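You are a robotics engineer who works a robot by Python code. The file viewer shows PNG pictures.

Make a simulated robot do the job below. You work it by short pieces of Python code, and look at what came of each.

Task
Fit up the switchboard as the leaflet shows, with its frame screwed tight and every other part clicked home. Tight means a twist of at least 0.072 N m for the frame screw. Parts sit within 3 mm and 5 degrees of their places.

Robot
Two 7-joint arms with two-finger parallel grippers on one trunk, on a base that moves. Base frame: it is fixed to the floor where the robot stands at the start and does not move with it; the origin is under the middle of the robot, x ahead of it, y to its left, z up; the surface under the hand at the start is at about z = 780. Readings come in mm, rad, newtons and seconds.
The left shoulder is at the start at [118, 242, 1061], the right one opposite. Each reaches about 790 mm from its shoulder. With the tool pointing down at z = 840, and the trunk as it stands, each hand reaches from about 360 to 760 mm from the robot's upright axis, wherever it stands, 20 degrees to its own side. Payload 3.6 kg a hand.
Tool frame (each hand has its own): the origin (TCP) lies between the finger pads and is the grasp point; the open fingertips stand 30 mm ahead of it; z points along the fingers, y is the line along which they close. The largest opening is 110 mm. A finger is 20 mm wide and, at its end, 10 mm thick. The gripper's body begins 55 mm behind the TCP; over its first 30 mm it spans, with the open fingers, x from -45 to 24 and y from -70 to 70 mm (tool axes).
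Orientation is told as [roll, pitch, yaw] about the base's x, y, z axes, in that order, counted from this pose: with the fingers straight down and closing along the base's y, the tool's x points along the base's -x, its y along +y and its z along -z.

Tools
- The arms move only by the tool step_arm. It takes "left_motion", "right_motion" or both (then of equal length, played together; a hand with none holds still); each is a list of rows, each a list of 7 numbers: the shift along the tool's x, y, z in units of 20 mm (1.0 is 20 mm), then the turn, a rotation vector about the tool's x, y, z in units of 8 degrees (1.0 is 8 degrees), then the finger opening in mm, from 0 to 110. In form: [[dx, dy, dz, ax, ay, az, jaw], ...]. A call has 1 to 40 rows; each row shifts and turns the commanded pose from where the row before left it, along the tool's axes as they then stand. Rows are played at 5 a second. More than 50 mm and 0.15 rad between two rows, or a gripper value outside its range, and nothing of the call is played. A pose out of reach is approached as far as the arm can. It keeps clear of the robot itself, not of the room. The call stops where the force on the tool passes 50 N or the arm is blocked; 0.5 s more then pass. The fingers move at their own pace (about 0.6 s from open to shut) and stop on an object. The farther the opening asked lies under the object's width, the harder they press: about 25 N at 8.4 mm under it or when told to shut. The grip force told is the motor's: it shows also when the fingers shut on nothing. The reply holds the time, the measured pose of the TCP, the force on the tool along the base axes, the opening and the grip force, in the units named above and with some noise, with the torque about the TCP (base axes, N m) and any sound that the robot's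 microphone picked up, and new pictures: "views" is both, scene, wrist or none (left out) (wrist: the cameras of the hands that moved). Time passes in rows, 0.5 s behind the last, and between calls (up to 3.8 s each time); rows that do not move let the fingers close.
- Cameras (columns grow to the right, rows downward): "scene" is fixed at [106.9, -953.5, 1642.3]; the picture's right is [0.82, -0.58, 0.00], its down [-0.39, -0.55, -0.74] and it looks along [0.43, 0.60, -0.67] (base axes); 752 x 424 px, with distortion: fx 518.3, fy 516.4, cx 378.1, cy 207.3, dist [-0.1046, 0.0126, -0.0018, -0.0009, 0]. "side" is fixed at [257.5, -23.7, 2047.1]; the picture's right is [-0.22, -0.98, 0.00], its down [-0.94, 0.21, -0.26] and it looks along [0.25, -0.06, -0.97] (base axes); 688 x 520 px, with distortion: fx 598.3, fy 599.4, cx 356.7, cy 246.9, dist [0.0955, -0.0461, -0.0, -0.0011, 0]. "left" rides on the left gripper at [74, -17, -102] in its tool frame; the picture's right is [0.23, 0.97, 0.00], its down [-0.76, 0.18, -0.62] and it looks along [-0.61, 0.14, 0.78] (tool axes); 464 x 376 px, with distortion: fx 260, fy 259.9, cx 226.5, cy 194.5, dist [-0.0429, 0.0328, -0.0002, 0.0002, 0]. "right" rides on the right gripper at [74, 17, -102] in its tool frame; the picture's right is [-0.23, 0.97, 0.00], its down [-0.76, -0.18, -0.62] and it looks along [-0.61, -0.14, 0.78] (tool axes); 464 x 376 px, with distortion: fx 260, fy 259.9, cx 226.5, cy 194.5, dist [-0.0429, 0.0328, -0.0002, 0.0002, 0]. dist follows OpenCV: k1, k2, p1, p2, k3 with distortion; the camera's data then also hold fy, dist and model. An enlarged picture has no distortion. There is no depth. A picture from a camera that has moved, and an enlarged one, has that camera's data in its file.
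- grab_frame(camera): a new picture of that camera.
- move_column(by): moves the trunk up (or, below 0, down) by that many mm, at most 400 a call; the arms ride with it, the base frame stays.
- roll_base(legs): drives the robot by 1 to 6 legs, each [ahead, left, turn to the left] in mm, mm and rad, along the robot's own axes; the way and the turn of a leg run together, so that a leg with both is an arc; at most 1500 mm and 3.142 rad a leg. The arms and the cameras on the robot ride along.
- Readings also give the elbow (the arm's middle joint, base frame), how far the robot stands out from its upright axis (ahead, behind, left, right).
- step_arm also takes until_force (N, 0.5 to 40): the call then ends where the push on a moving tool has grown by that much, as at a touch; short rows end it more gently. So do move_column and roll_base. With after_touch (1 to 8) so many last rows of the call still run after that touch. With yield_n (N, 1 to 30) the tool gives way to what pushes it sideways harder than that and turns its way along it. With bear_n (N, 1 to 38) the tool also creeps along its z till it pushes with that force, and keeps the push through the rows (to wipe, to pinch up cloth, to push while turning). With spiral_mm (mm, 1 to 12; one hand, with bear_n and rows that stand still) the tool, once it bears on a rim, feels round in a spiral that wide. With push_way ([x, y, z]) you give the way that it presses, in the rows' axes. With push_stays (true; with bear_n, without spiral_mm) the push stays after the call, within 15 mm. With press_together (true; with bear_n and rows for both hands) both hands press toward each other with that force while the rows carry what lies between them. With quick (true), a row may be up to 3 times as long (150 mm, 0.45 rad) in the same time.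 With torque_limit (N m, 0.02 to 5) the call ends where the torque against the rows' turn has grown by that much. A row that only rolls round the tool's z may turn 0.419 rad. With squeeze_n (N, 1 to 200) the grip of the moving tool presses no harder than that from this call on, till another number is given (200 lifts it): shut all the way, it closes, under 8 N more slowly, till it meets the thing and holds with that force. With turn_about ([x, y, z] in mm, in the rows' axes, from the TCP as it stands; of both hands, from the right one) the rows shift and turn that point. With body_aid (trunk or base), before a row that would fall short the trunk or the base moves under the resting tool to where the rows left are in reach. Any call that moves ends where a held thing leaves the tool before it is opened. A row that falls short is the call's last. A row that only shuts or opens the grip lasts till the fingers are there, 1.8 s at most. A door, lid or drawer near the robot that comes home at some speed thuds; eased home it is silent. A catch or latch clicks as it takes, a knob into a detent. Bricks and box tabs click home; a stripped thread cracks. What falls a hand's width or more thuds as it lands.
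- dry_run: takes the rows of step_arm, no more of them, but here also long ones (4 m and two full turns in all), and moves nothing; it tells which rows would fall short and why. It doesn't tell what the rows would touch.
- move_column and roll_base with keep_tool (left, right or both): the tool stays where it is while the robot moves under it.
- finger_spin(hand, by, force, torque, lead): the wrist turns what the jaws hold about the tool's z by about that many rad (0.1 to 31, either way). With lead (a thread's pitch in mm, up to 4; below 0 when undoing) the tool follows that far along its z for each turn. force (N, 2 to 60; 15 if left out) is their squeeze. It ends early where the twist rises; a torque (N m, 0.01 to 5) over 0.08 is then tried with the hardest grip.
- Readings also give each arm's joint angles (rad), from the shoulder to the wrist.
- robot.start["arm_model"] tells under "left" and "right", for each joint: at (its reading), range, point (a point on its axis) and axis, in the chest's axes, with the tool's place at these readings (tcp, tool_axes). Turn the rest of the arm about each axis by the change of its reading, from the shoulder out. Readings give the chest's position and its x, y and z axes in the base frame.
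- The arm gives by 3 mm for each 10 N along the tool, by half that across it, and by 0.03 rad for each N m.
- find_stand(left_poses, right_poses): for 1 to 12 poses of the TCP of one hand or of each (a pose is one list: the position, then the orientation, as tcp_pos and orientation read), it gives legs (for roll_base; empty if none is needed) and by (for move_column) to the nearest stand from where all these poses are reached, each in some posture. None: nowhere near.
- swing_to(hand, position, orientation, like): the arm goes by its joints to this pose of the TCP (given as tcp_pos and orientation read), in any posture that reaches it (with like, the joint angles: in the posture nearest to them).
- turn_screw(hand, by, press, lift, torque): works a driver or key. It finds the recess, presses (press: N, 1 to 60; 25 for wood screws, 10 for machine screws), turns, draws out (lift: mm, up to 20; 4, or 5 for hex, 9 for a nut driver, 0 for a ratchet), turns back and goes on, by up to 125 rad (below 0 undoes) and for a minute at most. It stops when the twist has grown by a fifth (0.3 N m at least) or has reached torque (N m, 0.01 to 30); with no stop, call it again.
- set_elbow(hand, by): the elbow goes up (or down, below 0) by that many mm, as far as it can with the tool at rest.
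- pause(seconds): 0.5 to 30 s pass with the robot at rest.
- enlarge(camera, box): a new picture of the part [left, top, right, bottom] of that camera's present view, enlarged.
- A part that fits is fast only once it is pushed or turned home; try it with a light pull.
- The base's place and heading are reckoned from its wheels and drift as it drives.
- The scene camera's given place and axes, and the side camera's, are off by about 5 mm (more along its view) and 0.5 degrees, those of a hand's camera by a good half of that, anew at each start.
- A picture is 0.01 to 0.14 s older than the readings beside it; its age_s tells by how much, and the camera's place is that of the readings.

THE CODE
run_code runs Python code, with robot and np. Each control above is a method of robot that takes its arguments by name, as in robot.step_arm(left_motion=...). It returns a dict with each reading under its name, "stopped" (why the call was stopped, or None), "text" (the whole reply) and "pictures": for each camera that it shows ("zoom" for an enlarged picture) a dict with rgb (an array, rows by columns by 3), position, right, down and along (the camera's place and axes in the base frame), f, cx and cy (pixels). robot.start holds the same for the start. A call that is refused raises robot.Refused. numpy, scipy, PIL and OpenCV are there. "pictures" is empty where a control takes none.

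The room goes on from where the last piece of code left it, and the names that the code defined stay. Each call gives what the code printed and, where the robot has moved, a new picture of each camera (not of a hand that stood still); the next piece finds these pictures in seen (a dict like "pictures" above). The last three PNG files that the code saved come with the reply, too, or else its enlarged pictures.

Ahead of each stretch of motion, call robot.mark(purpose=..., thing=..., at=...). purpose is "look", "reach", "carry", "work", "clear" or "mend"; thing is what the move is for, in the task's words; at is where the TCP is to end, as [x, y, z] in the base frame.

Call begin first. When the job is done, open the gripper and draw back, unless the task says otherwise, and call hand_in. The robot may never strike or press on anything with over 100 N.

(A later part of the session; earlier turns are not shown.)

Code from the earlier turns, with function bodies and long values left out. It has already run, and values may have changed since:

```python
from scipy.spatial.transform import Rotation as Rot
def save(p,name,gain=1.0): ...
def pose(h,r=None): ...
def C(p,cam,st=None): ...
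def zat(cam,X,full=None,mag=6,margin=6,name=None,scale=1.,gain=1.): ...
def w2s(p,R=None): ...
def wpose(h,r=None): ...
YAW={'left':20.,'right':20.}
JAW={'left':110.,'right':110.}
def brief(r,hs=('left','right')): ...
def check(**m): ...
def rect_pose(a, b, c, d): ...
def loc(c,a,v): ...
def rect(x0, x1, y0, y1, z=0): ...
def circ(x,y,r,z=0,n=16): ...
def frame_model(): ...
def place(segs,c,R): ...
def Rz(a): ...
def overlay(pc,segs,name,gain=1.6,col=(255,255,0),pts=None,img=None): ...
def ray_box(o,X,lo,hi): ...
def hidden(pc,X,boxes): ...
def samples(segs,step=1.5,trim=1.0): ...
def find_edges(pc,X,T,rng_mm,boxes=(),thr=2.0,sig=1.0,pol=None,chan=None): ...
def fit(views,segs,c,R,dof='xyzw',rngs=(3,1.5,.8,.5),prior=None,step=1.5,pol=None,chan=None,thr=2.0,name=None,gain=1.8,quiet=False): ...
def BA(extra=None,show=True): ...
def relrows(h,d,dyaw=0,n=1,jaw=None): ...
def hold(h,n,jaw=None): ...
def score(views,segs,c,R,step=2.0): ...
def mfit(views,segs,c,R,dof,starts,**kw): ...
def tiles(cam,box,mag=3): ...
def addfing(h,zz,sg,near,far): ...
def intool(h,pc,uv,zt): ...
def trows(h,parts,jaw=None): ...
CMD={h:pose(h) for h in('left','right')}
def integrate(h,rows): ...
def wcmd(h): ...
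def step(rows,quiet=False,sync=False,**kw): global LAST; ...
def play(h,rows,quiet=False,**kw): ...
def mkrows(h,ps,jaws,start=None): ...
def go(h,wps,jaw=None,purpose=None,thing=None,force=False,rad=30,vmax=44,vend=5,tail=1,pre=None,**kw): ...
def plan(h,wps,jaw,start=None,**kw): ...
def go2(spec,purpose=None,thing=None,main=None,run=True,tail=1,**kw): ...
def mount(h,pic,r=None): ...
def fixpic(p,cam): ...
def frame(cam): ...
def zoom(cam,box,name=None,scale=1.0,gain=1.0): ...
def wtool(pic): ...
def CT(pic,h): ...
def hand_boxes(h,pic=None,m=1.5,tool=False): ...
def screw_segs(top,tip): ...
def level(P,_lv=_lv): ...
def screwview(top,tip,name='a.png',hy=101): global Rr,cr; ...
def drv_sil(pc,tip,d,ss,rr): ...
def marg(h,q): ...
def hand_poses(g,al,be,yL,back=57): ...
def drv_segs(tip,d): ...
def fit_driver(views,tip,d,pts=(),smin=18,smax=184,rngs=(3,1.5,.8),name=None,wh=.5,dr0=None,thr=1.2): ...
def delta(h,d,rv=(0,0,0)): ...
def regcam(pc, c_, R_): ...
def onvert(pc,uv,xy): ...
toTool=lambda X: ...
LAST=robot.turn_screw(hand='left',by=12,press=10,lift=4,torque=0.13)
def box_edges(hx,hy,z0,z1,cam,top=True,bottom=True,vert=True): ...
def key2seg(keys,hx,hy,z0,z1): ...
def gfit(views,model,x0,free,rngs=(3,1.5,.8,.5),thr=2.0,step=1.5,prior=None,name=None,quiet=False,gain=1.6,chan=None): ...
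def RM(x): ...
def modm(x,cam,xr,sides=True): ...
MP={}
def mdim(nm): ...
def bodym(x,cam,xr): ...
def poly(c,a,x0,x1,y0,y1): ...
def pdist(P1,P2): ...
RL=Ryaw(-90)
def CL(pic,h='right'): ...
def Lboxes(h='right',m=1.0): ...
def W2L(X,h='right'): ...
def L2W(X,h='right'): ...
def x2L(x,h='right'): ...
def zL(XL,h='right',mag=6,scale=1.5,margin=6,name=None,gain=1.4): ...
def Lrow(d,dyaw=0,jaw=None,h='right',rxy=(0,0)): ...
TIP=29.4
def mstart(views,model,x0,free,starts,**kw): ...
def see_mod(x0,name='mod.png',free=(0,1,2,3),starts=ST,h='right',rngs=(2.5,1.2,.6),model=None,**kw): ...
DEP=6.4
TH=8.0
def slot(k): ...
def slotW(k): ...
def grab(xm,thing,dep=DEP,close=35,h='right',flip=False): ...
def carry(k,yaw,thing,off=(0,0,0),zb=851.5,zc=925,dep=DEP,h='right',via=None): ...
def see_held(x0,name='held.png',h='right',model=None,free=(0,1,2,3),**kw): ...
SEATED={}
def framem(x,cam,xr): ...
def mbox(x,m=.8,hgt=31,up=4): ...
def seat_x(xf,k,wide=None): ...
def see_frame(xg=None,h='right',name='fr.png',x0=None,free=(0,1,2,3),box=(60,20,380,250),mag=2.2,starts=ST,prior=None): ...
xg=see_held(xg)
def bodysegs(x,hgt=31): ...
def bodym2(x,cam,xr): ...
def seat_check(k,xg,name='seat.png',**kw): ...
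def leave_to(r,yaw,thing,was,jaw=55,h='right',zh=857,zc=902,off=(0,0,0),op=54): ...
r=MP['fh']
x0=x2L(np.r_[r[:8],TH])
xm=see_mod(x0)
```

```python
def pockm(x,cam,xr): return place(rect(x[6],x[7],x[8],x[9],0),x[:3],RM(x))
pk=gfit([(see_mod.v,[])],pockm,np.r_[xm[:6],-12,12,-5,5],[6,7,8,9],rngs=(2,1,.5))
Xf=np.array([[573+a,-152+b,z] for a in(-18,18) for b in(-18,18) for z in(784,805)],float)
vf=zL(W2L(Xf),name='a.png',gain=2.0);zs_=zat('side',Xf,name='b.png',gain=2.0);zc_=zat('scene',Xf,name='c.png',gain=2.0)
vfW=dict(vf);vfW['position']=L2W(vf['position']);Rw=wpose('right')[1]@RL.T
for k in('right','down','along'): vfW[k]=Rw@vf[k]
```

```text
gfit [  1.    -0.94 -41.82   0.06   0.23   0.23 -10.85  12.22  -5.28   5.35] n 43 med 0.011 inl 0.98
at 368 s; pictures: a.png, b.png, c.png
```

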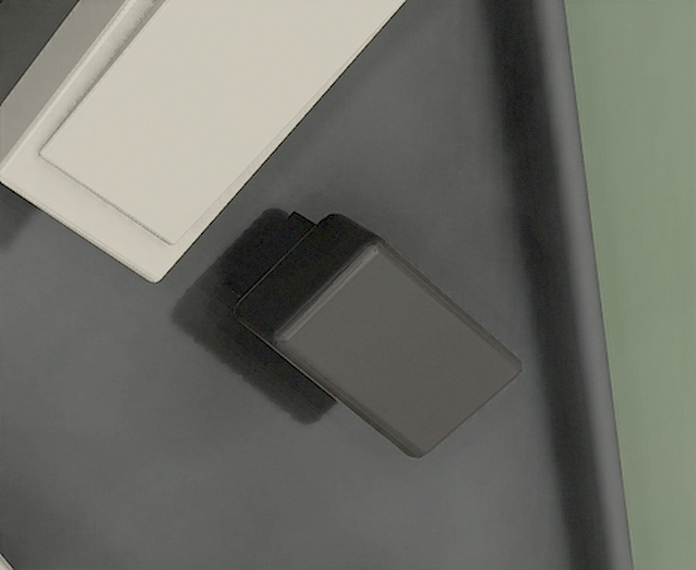

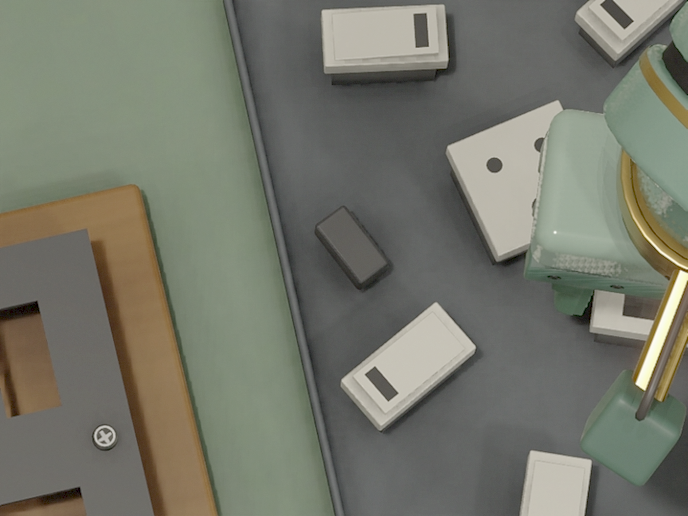

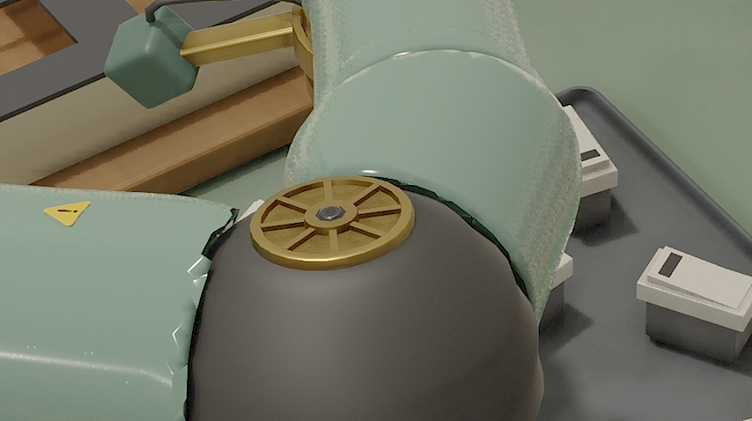

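```python
FUSEV=[vfW,C(zs_,'side')]
def align(k,xg,name='fr.png',**kw):
    xg=see_held(xg,name=None,**kw);xf=see_frame(xg)
    xf6=gfit(see_frame.V,framem,xf,range(6),rngs=(.6,.4));xa=(xf+xf6)/2
    s=xa[:3]+RM(xa)@slot(k);b=xg[:3]+RM(xg)@[0,0,-29]
    d=s-b;dy=(xa[3]-xg[3]+90)%180-90;tot=s[2]-(xg[2]-TH)
    print('ALIGN d',d.round(2),'dyaw',round(dy,2),'total',round(tot,2),'tilt f',xf6[4:6].round(2),'m',xg[4:6].round(2))
    v=zL(np.array([[-60,35,-60],[50,35,-60],[-60,-35,-60],[50,-35,-60]]),scale=1.8)
    o=overlay(v,framem(xa,0,0),None,2.0);overlay(v,modm(xg,v['position'],xg),name,col=(0,255,255),img=o)
    return xg,d,dy,tot
def held0(xm,dep=DEP):
    y=np.array(xm,float);y[:3]=0,-.3,-(TIP-dep);y[3]=180*round(xm[3]/180);return y
grab(xm,'fuse holder');brief(LAST,['right'])
carry('f2',-90,'fuse holder',off=(.6,.3,0))
xg,d,dy,tot=align('f2',held0(xm))
```

```text
right W [ 526.9  -254.56  838.2 ] ori [  0.    -0.11 -21.69] F [-0.4, -0.1, -0.3] [0.14, -0.15, 0.21] T [0.01, 0.01, -0.01] w 44.1 g 22.5 q [ 2.2   1.14 -2.09  2.13 -2.02  1.57 -2.13]
t 370.2 stopped None ["right joints allow a turn about the tool's z of: [5.236, -0.873]"] chest [130.1, -4.9, 1067.3]
rows 16
right lag [-3.32 -3.02 -0.3 ] [0.23 0.06 0.06]
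right W [546.23 102.41 905.2 ] ori [ -0.06   0.23 -89.29] F [-0.1, 0.6, -0.3] [-0.18, 0.21, -0.3] T [0.02, -0.04, 0.01] w 44.1 g 22.0 q [ 2.05  0.03 -1.74  1.37 -1.88  1.75 -0.67]
t 373.5 stopped None ["right joints allow a turn about the tool's z of: [4.014, -2.269]"] chest [130.4, -3.6, 1067.6]
gfit [ -0.13  -0.89 -23.6   -0.12   0.23   0.23  22.5   11.     8.  ] n 121 med 0.030 inl 0.88
gfit [-31.13 -54.91 -63.32  -0.28  -0.23  -0.06] n 855 med 0.048 inl 0.89
gfit [-31.23 -54.96 -63.44  -0.18  -0.23  -0.32] n 900 med 0.049 inl 0.92
ALIGN d [  3.19   1.95 -10.89] dyaw -0.1 total -31.89 tilt f [-0.23 -0.32] m [0.23 0.23]
at 374 s; pictures: scene, right, side, fr.png
```

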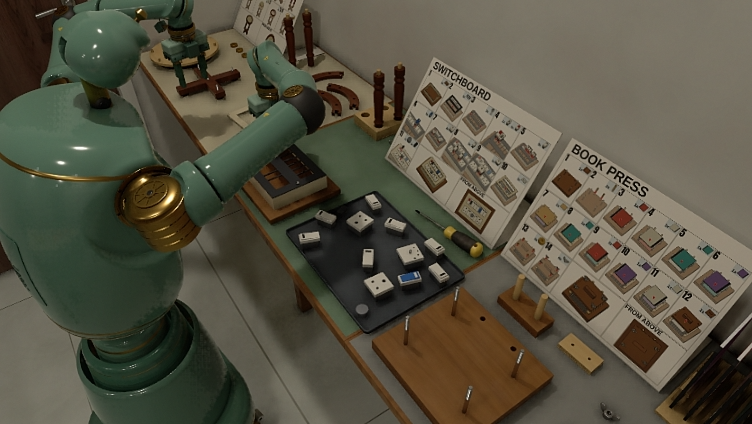

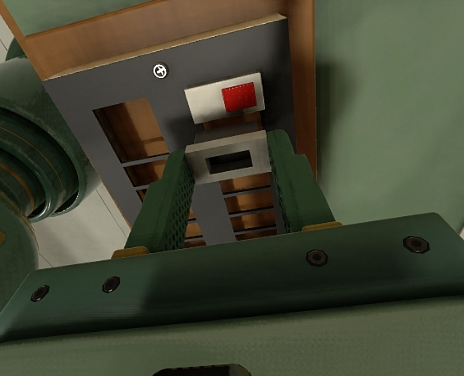

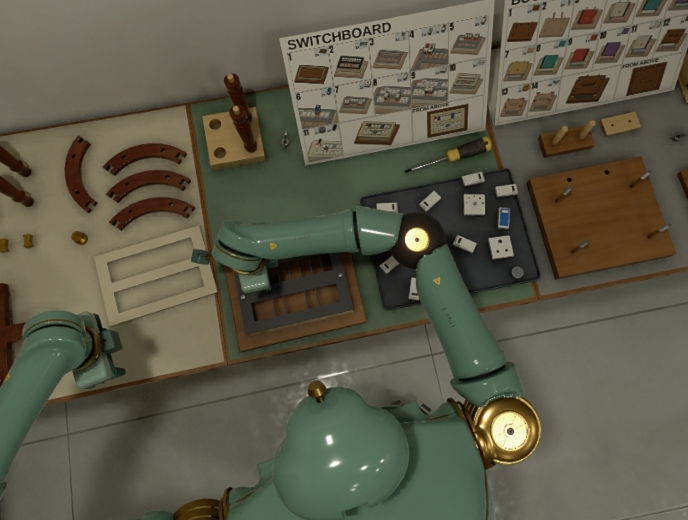

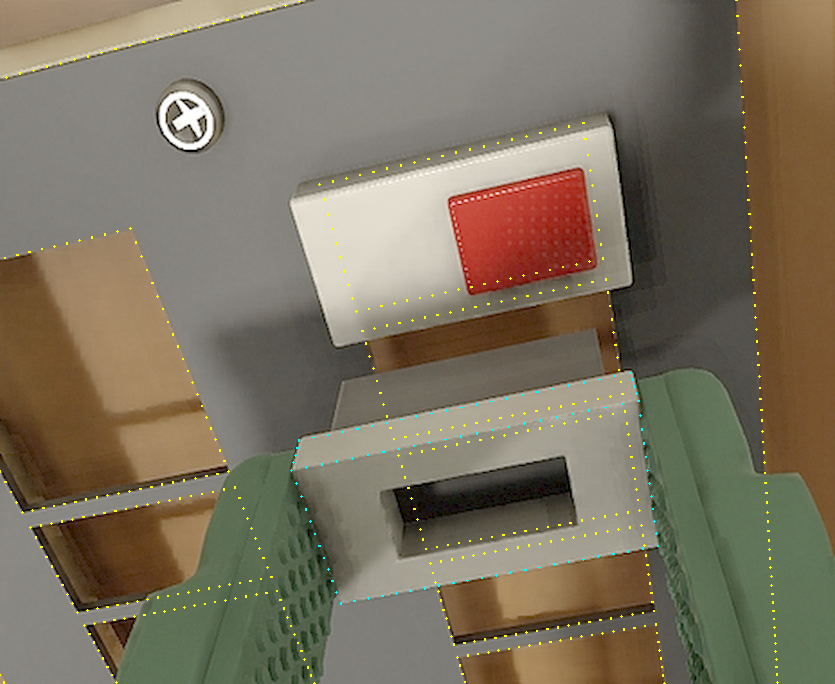

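```python
def insert(d,dy,tot,thing,F=7,over=5,h='right'):
    robot.mark(purpose='carry',thing=thing,at=[float(v) for v in w2s(L2W([d[0],d[1],tot],h))])
    gap=-d[2]-2
    a=max(.5,min(3,gap*.3));b=max(.5,min(4,gap*.35))
    rows=Lrow((d[0]*.75,d[1]*.75,-a),dy,h=h)+Lrow((d[0]*.25,d[1]*.25,-b),h=h)
    rest=-tot-a-b-2;n=int(np.ceil(rest/4.8));rows+=Lrow((0,0,-rest/n),h=h)*n
    m=int(np.ceil((2+over)/1.5));rows+=Lrow((0,0,-(2+over)/m),h=h)*m
    z0=wpose(h)[0][2];r=play(h,rows,quiet=True,until_force=F)
    print('down',round(z0-wpose(h)[0][2],1),'of',round(-tot,1),'F',r[h+'_ft_force'],[l for l in r['text'].split('\n') if l.startswith('heard')],(r['stopped'] or '')[:20],'/',len(rows))
    return r
r=insert(d,dy,tot,'fuse holder')
xg2,xf2,d2=seat_check('f2',xg)
```

```text
down 13.4 of 31.9 F [-2.7, -2.8, -0.7] [] stopped in row 6 (ri / 13
gfit [  0.07  -0.5  -23.09   0.36   0.23   0.23  22.5   11.     8.  ] n 127 med 0.079 inl 0.84
gfit [-34.19 -56.42 -50.21  -0.09   0.17  -0.57] n 822 med 0.039 inl 0.93
SEAT f2 [ 0.54 -0.19 18.61] dyaw 0.45
at 375 s; pictures: scene, right, side, seat.png
```

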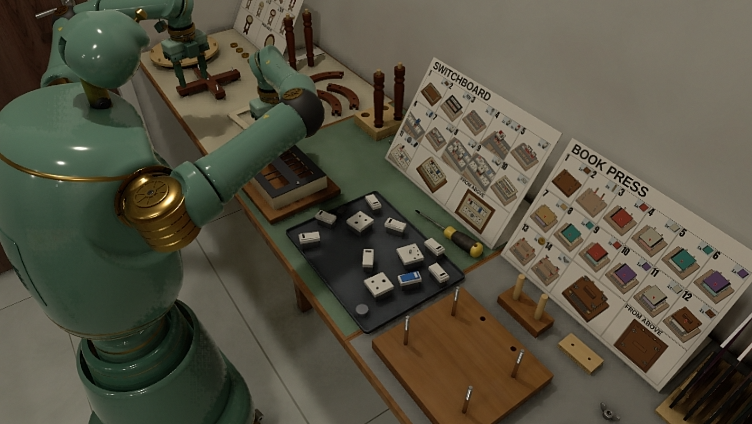

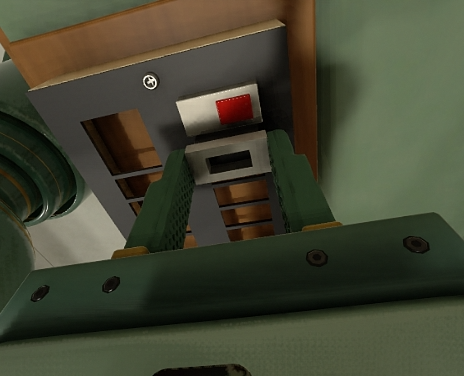

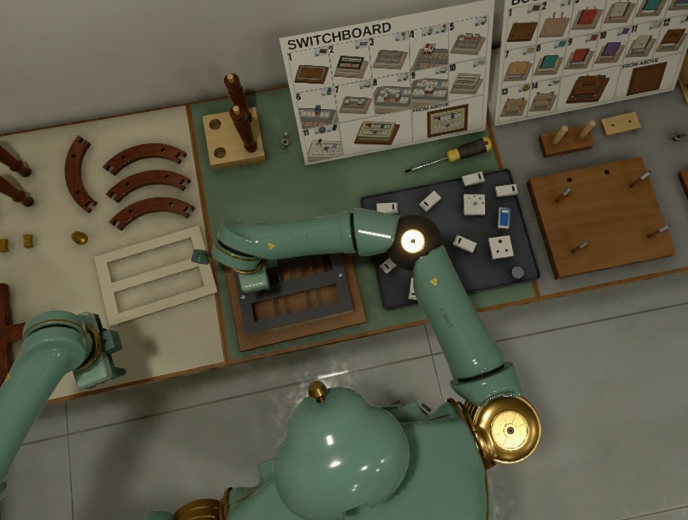

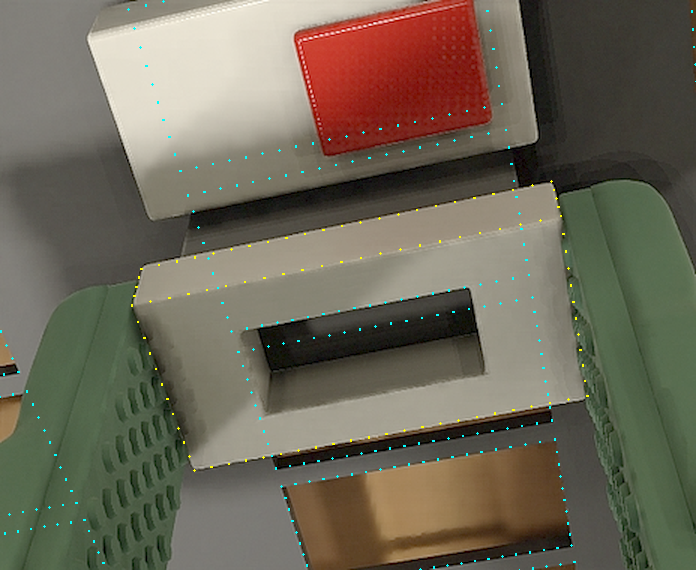

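```python
V=[(see_held.v,Lboxes()[-1:])]
x6=gfit(V,modm,xg2,range(6),rngs=(.8,.5,.4),name='held.png')
xf6=gfit(see_frame.V,framem,xf2,range(6),rngs=(.6,.4))
print(RM(xf6).T@(x6[:3]-xf6[:3])-slot('f2'), RM(xf6).T@(x6[:3]+RM(x6)@[0,0,-27]-xf6[:3])-slot('f2'))
brief(LAST,['right'])
```

```text
gfit [ -0.06  -0.19 -22.49   1.74   0.57  -2.47  22.5   11.     8.  ] n 140 med 0.069 inl 0.82
gfit [-34.26 -56.55 -50.35   0.05   0.12  -0.75] n 911 med 0.048 inl 0.94
[ 0.71  0.13 27.3 ] [1.51 0.38 0.31]
right W [551.54 106.71 891.8 ] ori [ -0.57  -0.17 -89.41] F [-2.7, -2.8, -0.7]  T [-0.19, 0.17, -0.08] w 44.1 g 23.0 q [ 2.03  0.01 -1.75  1.34 -1.88  1.74 -0.68]
t 375.3 stopped stopped in row 6 (right hand): the force on the tool changed by as much as was asked; the commanded pose now lies on the row's line, as far along as the tool got ["right joints allow a turn about the tool's z of: [4.014, -2.269]", "stopped in row 6 (right hand): the force on the tool changed by as much as was asked; the commanded pose now lies on the row's line, as far along as the tool got"] chest [130.2, -3.9, 1067.6]
at 375 s; pictures: held.png
```

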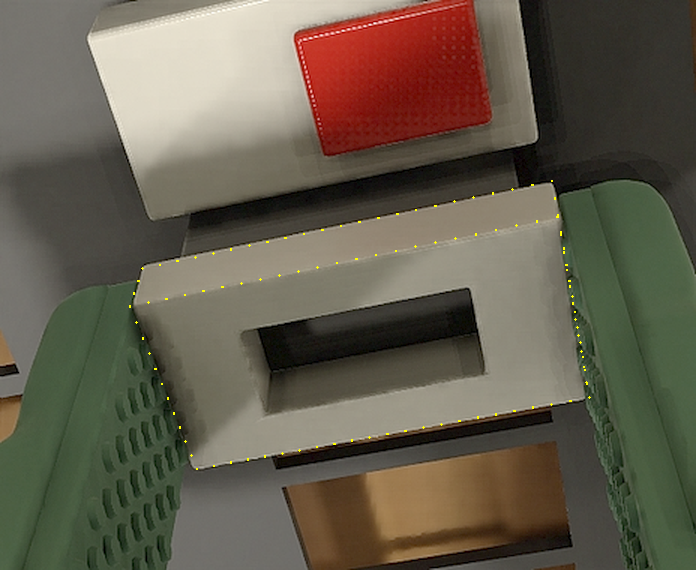

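```python
r=insert(np.array([-.5,-.45,-5]),0,-18.6,'fuse holder',F=8)
xg2,xf2,d2=seat_check('f2',xg)
```

```text
down 19.7 of 18.6 F [-2.0, -4.1, 1.8] ['heard: snap'] stopped in row 11 (r / 11
gfit [ -0.07  -0.59 -23.12  -0.22   0.23   0.23  22.5   11.     8.  ] n 106 med 0.040 inl 0.90
gfit [-33.78 -55.98 -31.41  -0.05   0.17  -0.34] n 580 med 0.043 inl 0.98
SEAT f2 [-0.19 -0.8  -0.09] dyaw -0.17
at 378 s; pictures: scene, right, side, seat.png
```

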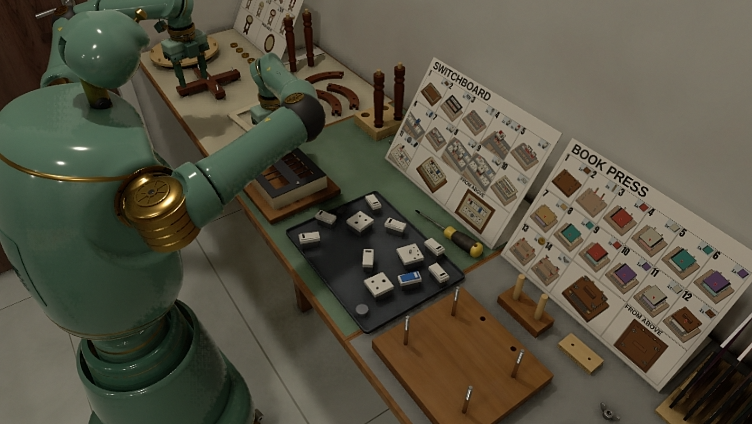

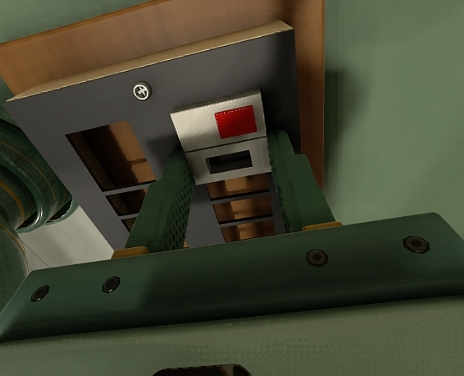

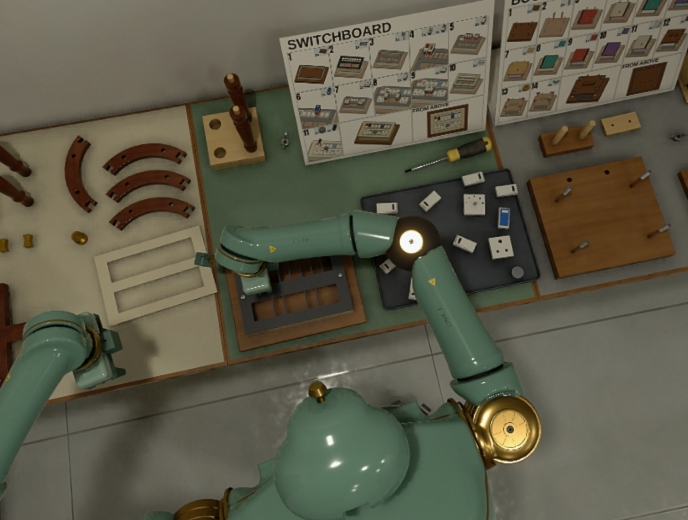

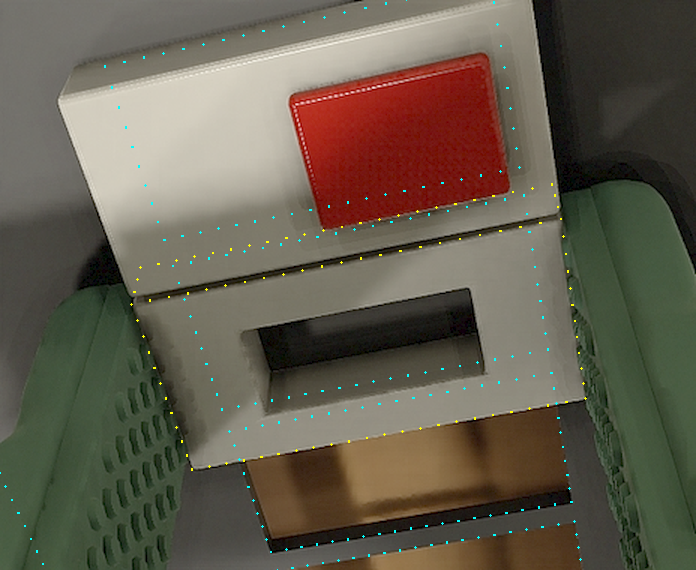

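```python
SEATED['f2']='fh'
for k in MP: MP[k][8]=TH
def nxt(nm,base,thing,was,**kw):
    r=MP[nm];leave_to(r,r[3]+base,thing,was,**kw)
    x0=x2L(r);print('pred',x0.round(2));return see_mod(x0)
xm=nxt('m7',-90,'white switch','fuse holder')
```

```text
rows 15
right lag [ 3.31  1.08 -1.4 ] [ 0.41 -0.31  0.03]
right W [ 535.2  -325.77  855.6 ] ori [  0.52   0.   -37.67] F [0.6, -0.1, 0.9]  T [0.05, 0.04, 0.01] w 55.0 g 0.0 q [ 2.27  1.32 -2.11  2.06 -2.05  1.68 -2.15]
t 383.3 stopped None ["right joints allow a turn about the tool's z of: [5.236, -0.873]"] chest [130.3, -3.8, 1067.6]
pred [ -3.23   1.97 -40.27  -0.03  -0.     0.52  22.5   11.     8.  ]
gfit [ -3.53   0.53 -40.29  -0.14  -0.     0.52  22.5   11.     8.  ] n 126 med 0.025 inl 0.94
at 383 s; pictures: scene, right, side, mod.png
```

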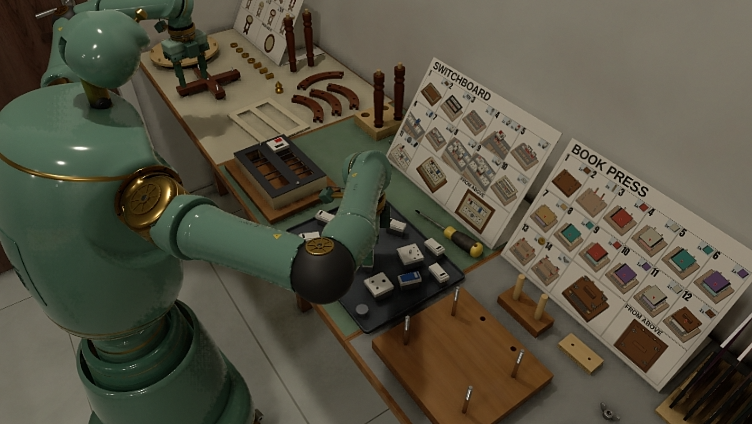

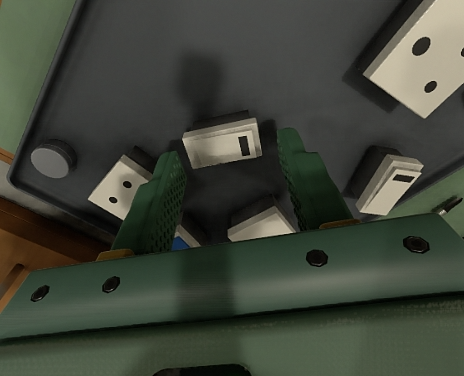

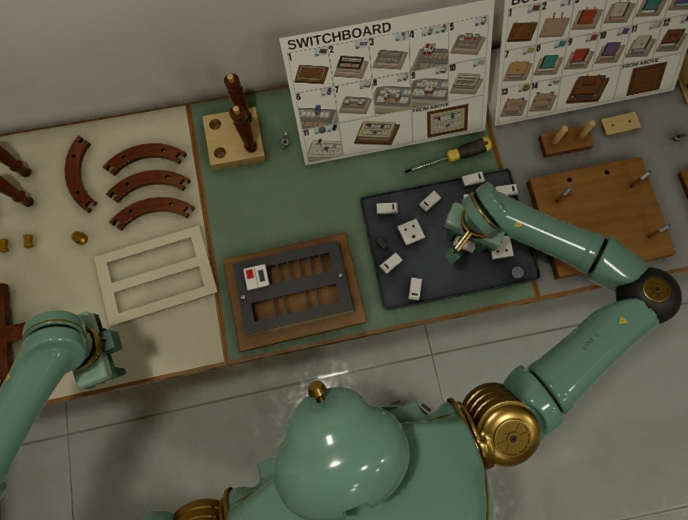

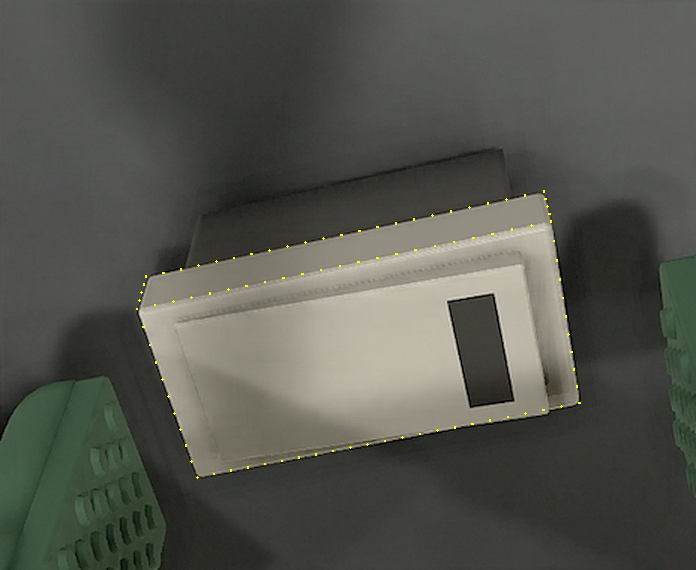

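```python
def toWv(v,h='right'):
    q=dict(v);q.pop('_f',None);q['position']=L2W(v['position'],h);Rw=wpose(h)[1]@RL.T
    for k in('right','down','along'): q[k]=Rw@v[k]
    return q
Xk=np.array([[447+a,-420+b,z] for a in(-18,18) for b in(-18,18) for z in(784,805)],float)
KNOBV=[toWv(zL(W2L(Xk),name='a.png',gain=1.8)),C(zat('side',Xk,gain=1.8),'side'),C(zat('scene',Xk,name='c.png',gain=1.8),'scene')]
def resync(h='right',kp=.6,kr=.5):
    p,R=pose(h);pc,Rc=CMD[h];w=Rot.from_matrix(R@Rc.T).as_rotvec()
    CMD[h]=(pc+kp*(p-pc),Rot.from_rotvec(w*kr).as_matrix()@Rc)
def step(rows,quiet=False,sync=False,keepR=False,**kw):
    global LAST
    LAST=robot.step_arm(**{h+'_motion':r for h,r in rows.items()},**kw)
    for h,r in rows.items():
        JAW[h]=r[-1][6];integrate(h,r)
        if LAST['stopped'] or sync or any(k in kw for k in('bear_n','yield_n','spiral_mm')): CMD[h]=(pose(h)[0],CMD[h][1]) if keepR else pose(h)
        if not quiet: print(h,'lag',(pose(h)[0]-CMD[h][0]).round(2),np.degrees(Rot.from_matrix(pose(h)[1]@CMD[h][1].T).as_rotvec()).round(2))
    if not quiet: brief(LAST,list(rows))
    return LAST
def tiltL(h='right'):
    # turn about L's x,y that makes the commanded tool upright
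    n=RL@wcmd(h)[1].T@[0,0,1.];return np.degrees([-n[1],n[0]])
def grab(xm,thing,dep=DEP,close=35,h='right',bias=(0,.3),**kw):
    resync(h);t=tiltL(h)
    dz=xm[2]+(TIP-dep);ya=(xm[3]+90)%180-90
    Rt=Rot.from_rotvec(np.radians([t[0],t[1],ya])).as_matrix()
    d=np.array([xm[0]+bias[0],xm[1]+bias[1],xm[2]])+Rt@[0,0,TIP-dep];robot.mark(purpose='reach',thing=thing,at=[float(v) for v in w2s(L2W(d,h))])
    rest=dz*.6;d1=d-Rt@[0,0,rest]
    rows=Lrow(d1,ya,h=h,rxy=t)+Lrow((0,0,rest*.7),h=h)+Lrow((0,0,rest*.3),h=h)+hold(h,1)+hold(h,2,close)
    r=play(h,rows,quiet=True,**kw);print('grip',r[h+'_grip_width'],r[h+'_grip_force'],'F',r[h+'_ft_force'],'z',wpose(h)[0].round(1),'tilt',t.round(2));return r
def align(k,xg,name='fr.png',bias=(-.15,-.45),**kw):
    xg=see_held(xg,name=None,**kw);xf=see_frame(xg)
    xf6=gfit(see_frame.V,framem,xf,range(6),rngs=(.6,.4));xa=(xf+xf6)/2
    s=xa[:3]+RM(xa)@slot(k);b=xg[:3]+RM(xg)@[0,0,-29]
    d=s-b+[bias[0],bias[1],0];dy=(xa[3]-xg[3]+90)%180-90;tot=s[2]-(xg[2]-TH)
    print('ALIGN d',d.round(2),'dyaw',round(dy,2),'total',round(tot,2),'tilt f',xf6[4:6].round(2),'m',xg[4:6].round(2))
    v=zL(np.array([[-60,35,-60],[50,35,-60],[-60,-35,-60],[50,-35,-60]]),scale=1.8)
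    o=overlay(v,framem(xa,0,0),None,2.0);overlay(v,modm(xg,v['position'],xg),name,col=(0,255,255),img=o)
    return xg,d,dy,tot
def held0(xm,dep=DEP):
    y=np.array(xm,float);y[:3]=0,-.3,-(TIP-dep);y[3]=180*round(xm[3]/180);y[4:6]=0;return y
def insert(d,dy,tot,thing,F=8,over=5,h='right'):
    robot.mark(purpose='carry',thing=thing,at=[float(v) for v in w2s(L2W([d[0],d[1],tot],h))])
    gap=-d[2]-2
    a=max(.5,min(3,gap*.3));b=max(.5,min(4,gap*.35))
    rows=Lrow((d[0]*.75,d[1]*.75,-a),dy,h=h)+Lrow((d[0]*.25,d[1]*.25,-b),h=h)
    rest=-tot-a-b-2;n=int(np.ceil(rest/4.8));rows+=Lrow((0,0,-rest/n),h=h)*n
    m=int(np.ceil((2+over)/1.5));rows+=Lrow((0,0,-(2+over)/m),h=h)*m
    z0=wpose(h)[0][2];r=play(h,rows,quiet=True,until_force=F,keepR=True)
    insert.heard=[l for l in r['text'].split('\n') if l.startswith('heard')]
    print('down',round(z0-wpose(h)[0][2],1),'of',round(-tot,1),'F',r[h+'_ft_force'],insert.heard,(r['stopped'] or '')[:20],'/',len(rows))
    return r
resync(kp=1,kr=.7)
grab(xm,'white switch')
carry('f3',-90,'white switch',off=(.3,0,0))
xg,d,dy,tot=align('f3',held0(xm))
```

```text
grip 43.8 22.4 F [-1.2, -0.4, 0.5] z [ 531.1 -328.5  837.4] tilt [-0.    0.44]
rows 16
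right lag [-1.31  2.08 -2.  ] [0.11 0.06 0.46]
right W [548.21  84.71 903.5 ] ori [ -0.06   0.11 -88.89] F [-0.5, 0.2, 0.2] [0.27, 0.65, -0.48] T [-0.01, 0.03, 0.01] w 43.8 g 22.0 q [ 2.07  0.1  -1.75  1.45 -1.86  1.74 -0.66]
t 388.2 stopped None ["right joints allow a turn about the tool's z of: [4.014, -2.269]"] chest [132.2, -4.0, 1066.4]
gfit [  0.09  -0.78 -23.01   0.33   0.     0.    22.5   11.     8.  ] n 113 med 0.061 inl 0.91
gfit [-31.81 -33.95 -62.41  -0.63  -0.11  -0.06] n 860 med 0.045 inl 0.96
gfit [-31.84 -33.96 -62.44  -0.59  -0.01  -0.26] n 890 med 0.038 inl 0.94
ALIGN d [  2.19  -0.24 -10.36] dyaw -0.94 total -31.36 tilt f [-0.01 -0.26] m [0. 0.]
at 388 s; pictures: scene, right, side, a.png, c.png, fr.png
```

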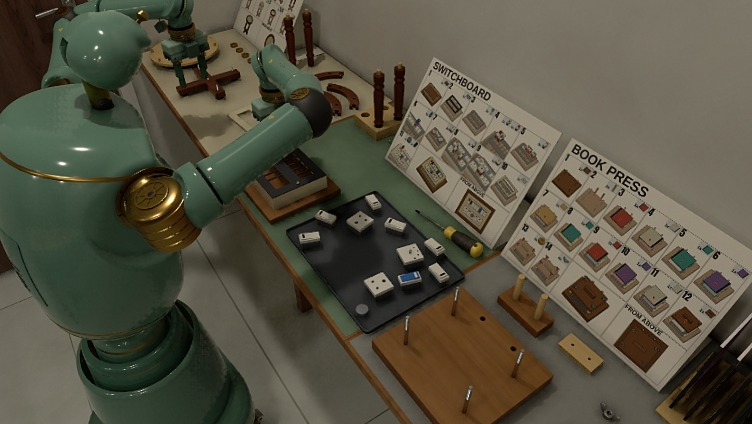

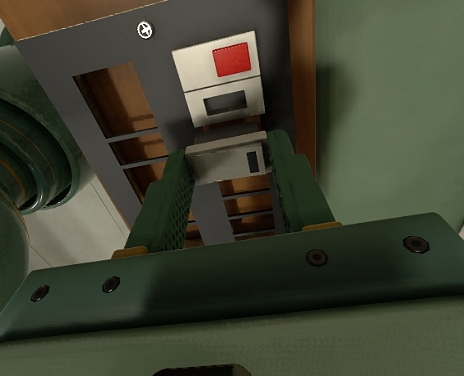

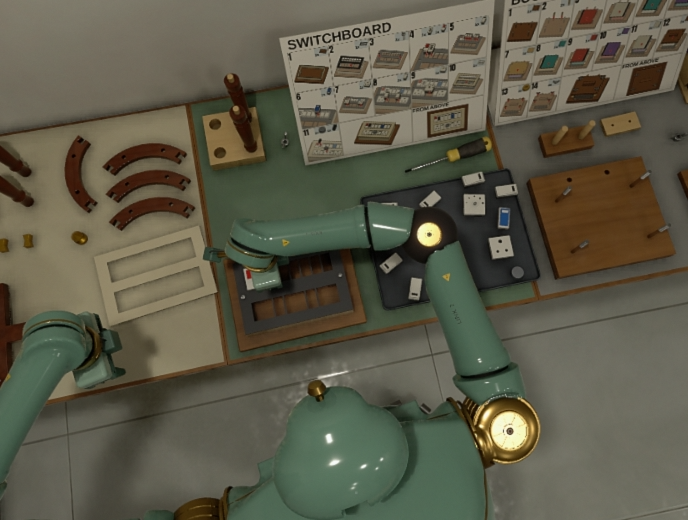

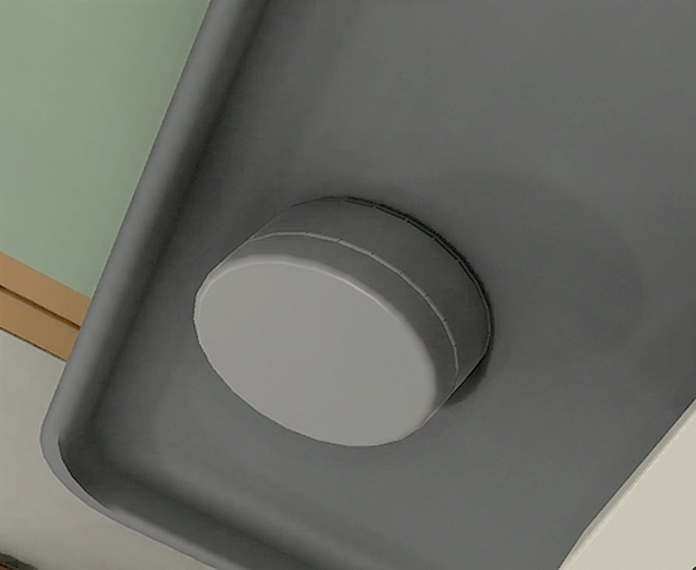

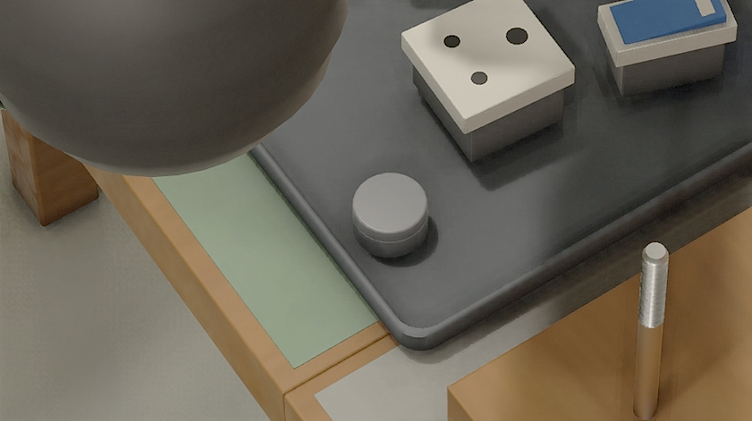

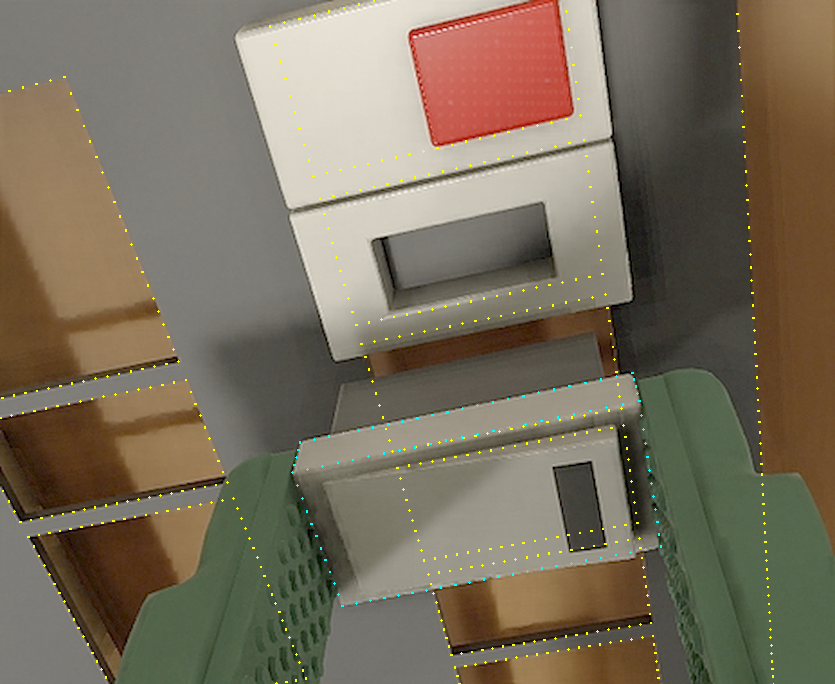

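```python
def heldm(x,cam,xr):
    s=1 if abs(xr[3])<90 else -1
    hx,hy,th=x[6],x[7],x[8];bx,by,bz=19.05,hy-1.85,-27.9;A=lambda *v:np.array([v[0],s*v[1],v[2]],float)
    sg=[(A(-hx,hy,0),A(hx,hy,0)),(A(-hx,hy,-th),A(hx,hy,-th)),(A(hx,hy,0),A(hx,hy,-th)),(A(-hx,hy,0),A(-hx,hy,-th)),
        (A(-bx,by,bz),A(bx,by,bz)),(A(bx,by,bz),A(bx,by,bz+9)),(A(-bx,by,bz),A(-bx,by,bz+9))]
    return place(sg,x[:3],RM(x))
xh=xg.copy();xh[3]=0
xh=gfit([(see_held.v,[])],heldm,xh,[0,1,2,4],rngs=(.8,.5,.4),prior=[1,1,1,.5],name='held.png')
print((xh[:3]+RM(xh)@[0,0,-29]).round(2),(xg[:3]+RM(xg)@[0,0,-29]).round(2))
```

```text
gfit [ -0.03  -0.51 -22.58   0.    -0.04   0.    22.5   11.     8.  ] n 98 med 0.033 inl 0.91
[ -0.03  -0.52 -51.58] [  0.09  -0.78 -52.01]
at 388 s; pictures: held.png
```

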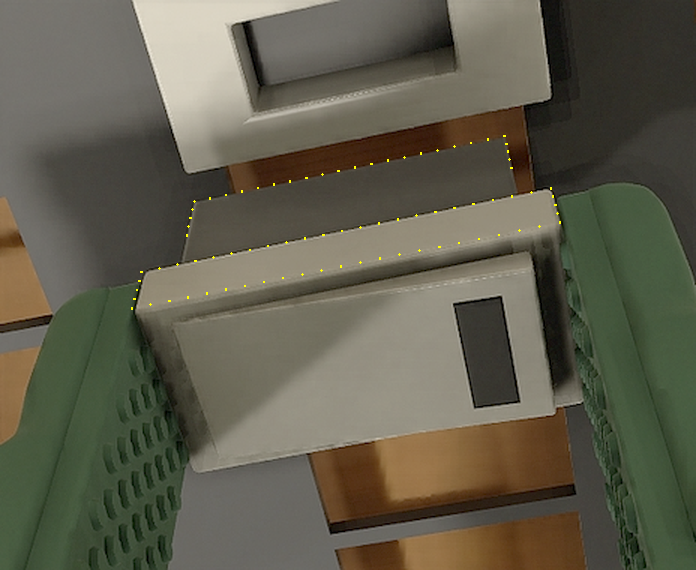

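```python
def held2(xg):
    xg=np.array(xg,float);xg[3]=180*round(xg[3]/180);xg[4:6]=0
    a=see_held(xg,name=None,free=(0,1,2),quiet=True);qa=gfit.q
    b=gfit([(see_held.v,[])],heldm,a,[0,1,2,4],rngs=(.8,.5,.4),prior=[1,1,1,.5],quiet=True)
    print('held',a[:3].round(2),np.round(qa,2),b[:5].round(2),np.round(gfit.q,2));return (a+b)/2
def align(k,xg,name='fr.png',bias=(-.15,-.4)):
    xg=held2(xg);xf=see_frame(xg)
    xf6=gfit(see_frame.V,framem,xf,range(6),rngs=(.6,.4));xa=(xf+xf6)/2;align.xf=xa
    s=xa[:3]+RM(xa)@slot(k);b=xg[:3]+RM(xg)@[0,0,-29]
    d=s-b+[bias[0],bias[1],0];dy=(xa[3]-xg[3]+90)%180-90;tot=s[2]-(xg[2]-TH)
    print('ALIGN d',d.round(2),'dyaw',round(dy,2),'total',round(tot,2),'tilt f',xf6[4:6].round(2),'m',xg[4:6].round(2))
    v=zL(np.array([[-60,35,-60],[50,35,-60],[-60,-35,-60],[50,-35,-60]]),scale=1.8)
    o=overlay(v,framem(xa,0,0),None,2.0);overlay(v,modm(xg,v['position'],xg),name,col=(0,255,255),img=o)
    return xg,d,dy,tot
xg,d,dy,tot=align('f3',xg,name=None)
r=insert(d,dy,tot,'white switch')
xg2,xf2,d2=seat_check('f3',xg)
```

```text
held [  0.06  -0.47 -22.49] [119.     0.06   0.81] [ -0.02  -0.46 -22.52   0.    -0.09] [100.     0.02   0.9 ]
gfit [-31.81 -33.96 -62.41  -0.63  -0.11  -0.06] n 863 med 0.045 inl 0.96
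gfit [-31.84 -33.96 -62.44  -0.58  -0.01  -0.27] n 884 med 0.035 inl 0.95
ALIGN d [  2.26  -0.48 -10.86] dyaw -0.61 total -31.86 tilt f [-0.01 -0.27] m [-0.04  0.  ]
down 31.7 of 31.9 F [1.1, 2.6, 1.4] ['heard: snap'] stopped in row 13 (r / 13
gfit [ -0.24   1.18 -20.15   0.31  -0.04   0.    22.5   11.     8.  ] n 89 med 0.037 inl 0.89
gfit [-33.94 -34.34 -31.13   0.08   0.     0.29] n 686 med 0.036 inl 0.97
SEAT f3 [-0.21  1.73  3.15] dyaw 0.24
at 391 s; pictures: scene, right, side, seat.png
```

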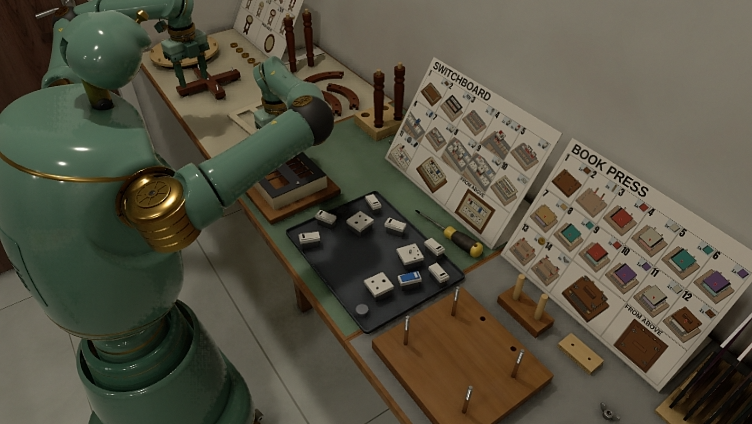

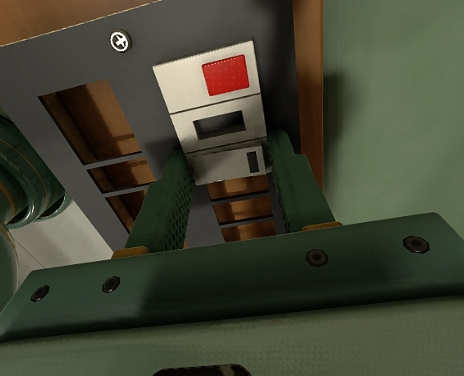

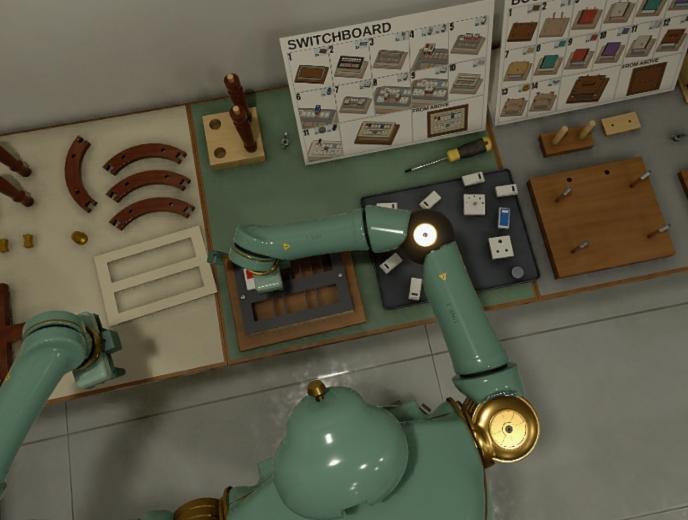

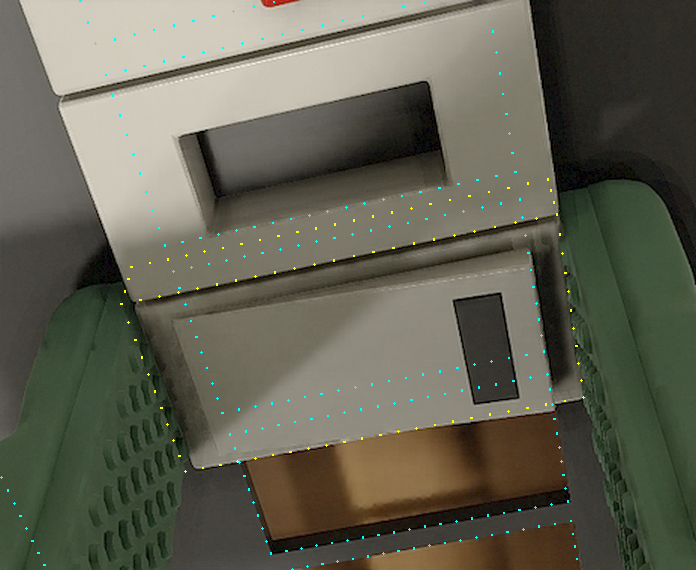

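```python
SEATED['f3']='m7'
def seat_check(k,xg,name='seat.png'):
    xf=see_frame(xg,starts=[(0,0),(1.5,0),(0,1.5),(0,-1.5),(-1.5,0)])
    d=RM(xf).T@(xg[:3]-xf[:3])-slot(k)-[0,0,TH];print('SEAT',k,d.round(2),'dyaw',round((xg[3]-xf[3]+90)%180-90,2))
    zL(np.array([[-32,35,-30],[32,35,-30],[-32,-30,-30],[32,-30,-30]]),name=name,gain=1.5)
    return d
_leave=leave_to
def leave_to(r,yaw,thing,was,jaw=55,h='right',zh=857,zc=902,off=(0,0,0),op=54):
    p0=wcmd(h)[0];robot.mark(purpose='clear',thing=was,at=[float(v) for v in w2s(p0+[0,0,14])])
    play(h,hold(h,1,op)+Lrow((0,0,5),jaw=op,h=h)+Lrow((0,0,10),jaw=op,h=h),quiet=True);resync(h,.7,.35)
    p0=wcmd(h)[0];t=np.array([r[0],r[1],zh])+off;y0=YAW[h];d=t[:2]-p0[:2];L=np.linalg.norm(d);u=d/L
    wps=[((*(p0[:2]+u*25),zc),y0+(yaw-y0)*25/L),((*(t[:2]-u*35),zc-8),yaw-(yaw-y0)*15/L),(t,yaw)]
    return go(h,wps,jaw,'reach',thing,rad=25,tail=1)
xm=nxt('m1',-270,'white switch','white switch')
```

```text
rows 12
right lag [-1.28  0.92  0.3 ] [ 0.13  0.01 -0.1 ]
right W [ 459.18 -198.96  857.3 ] ori [  -0.06    0.11 -112.27] F [-0.2, -0.8, -0.4]  T [0.02, 0.04, 0.01] w 54.8 g 0.1 q [ 2.09  1.08 -1.89  2.38 -2.08  1.7  -0.28]
t 395.2 stopped None ["right joints allow a turn about the tool's z of: [3.84, -2.793]"] chest [132.1, -4.3, 1066.4]
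pred [   1.57   -0.45  -42.   -179.9     0.11    0.06   22.5    11.      8.  ]
gfit [   1.92   -0.94  -42.84 -179.82    0.11    0.06   22.5    11.      8.  ] n 125 med 0.025 inl 0.96
at 395 s; pictures: scene, right, side, mod.png
```

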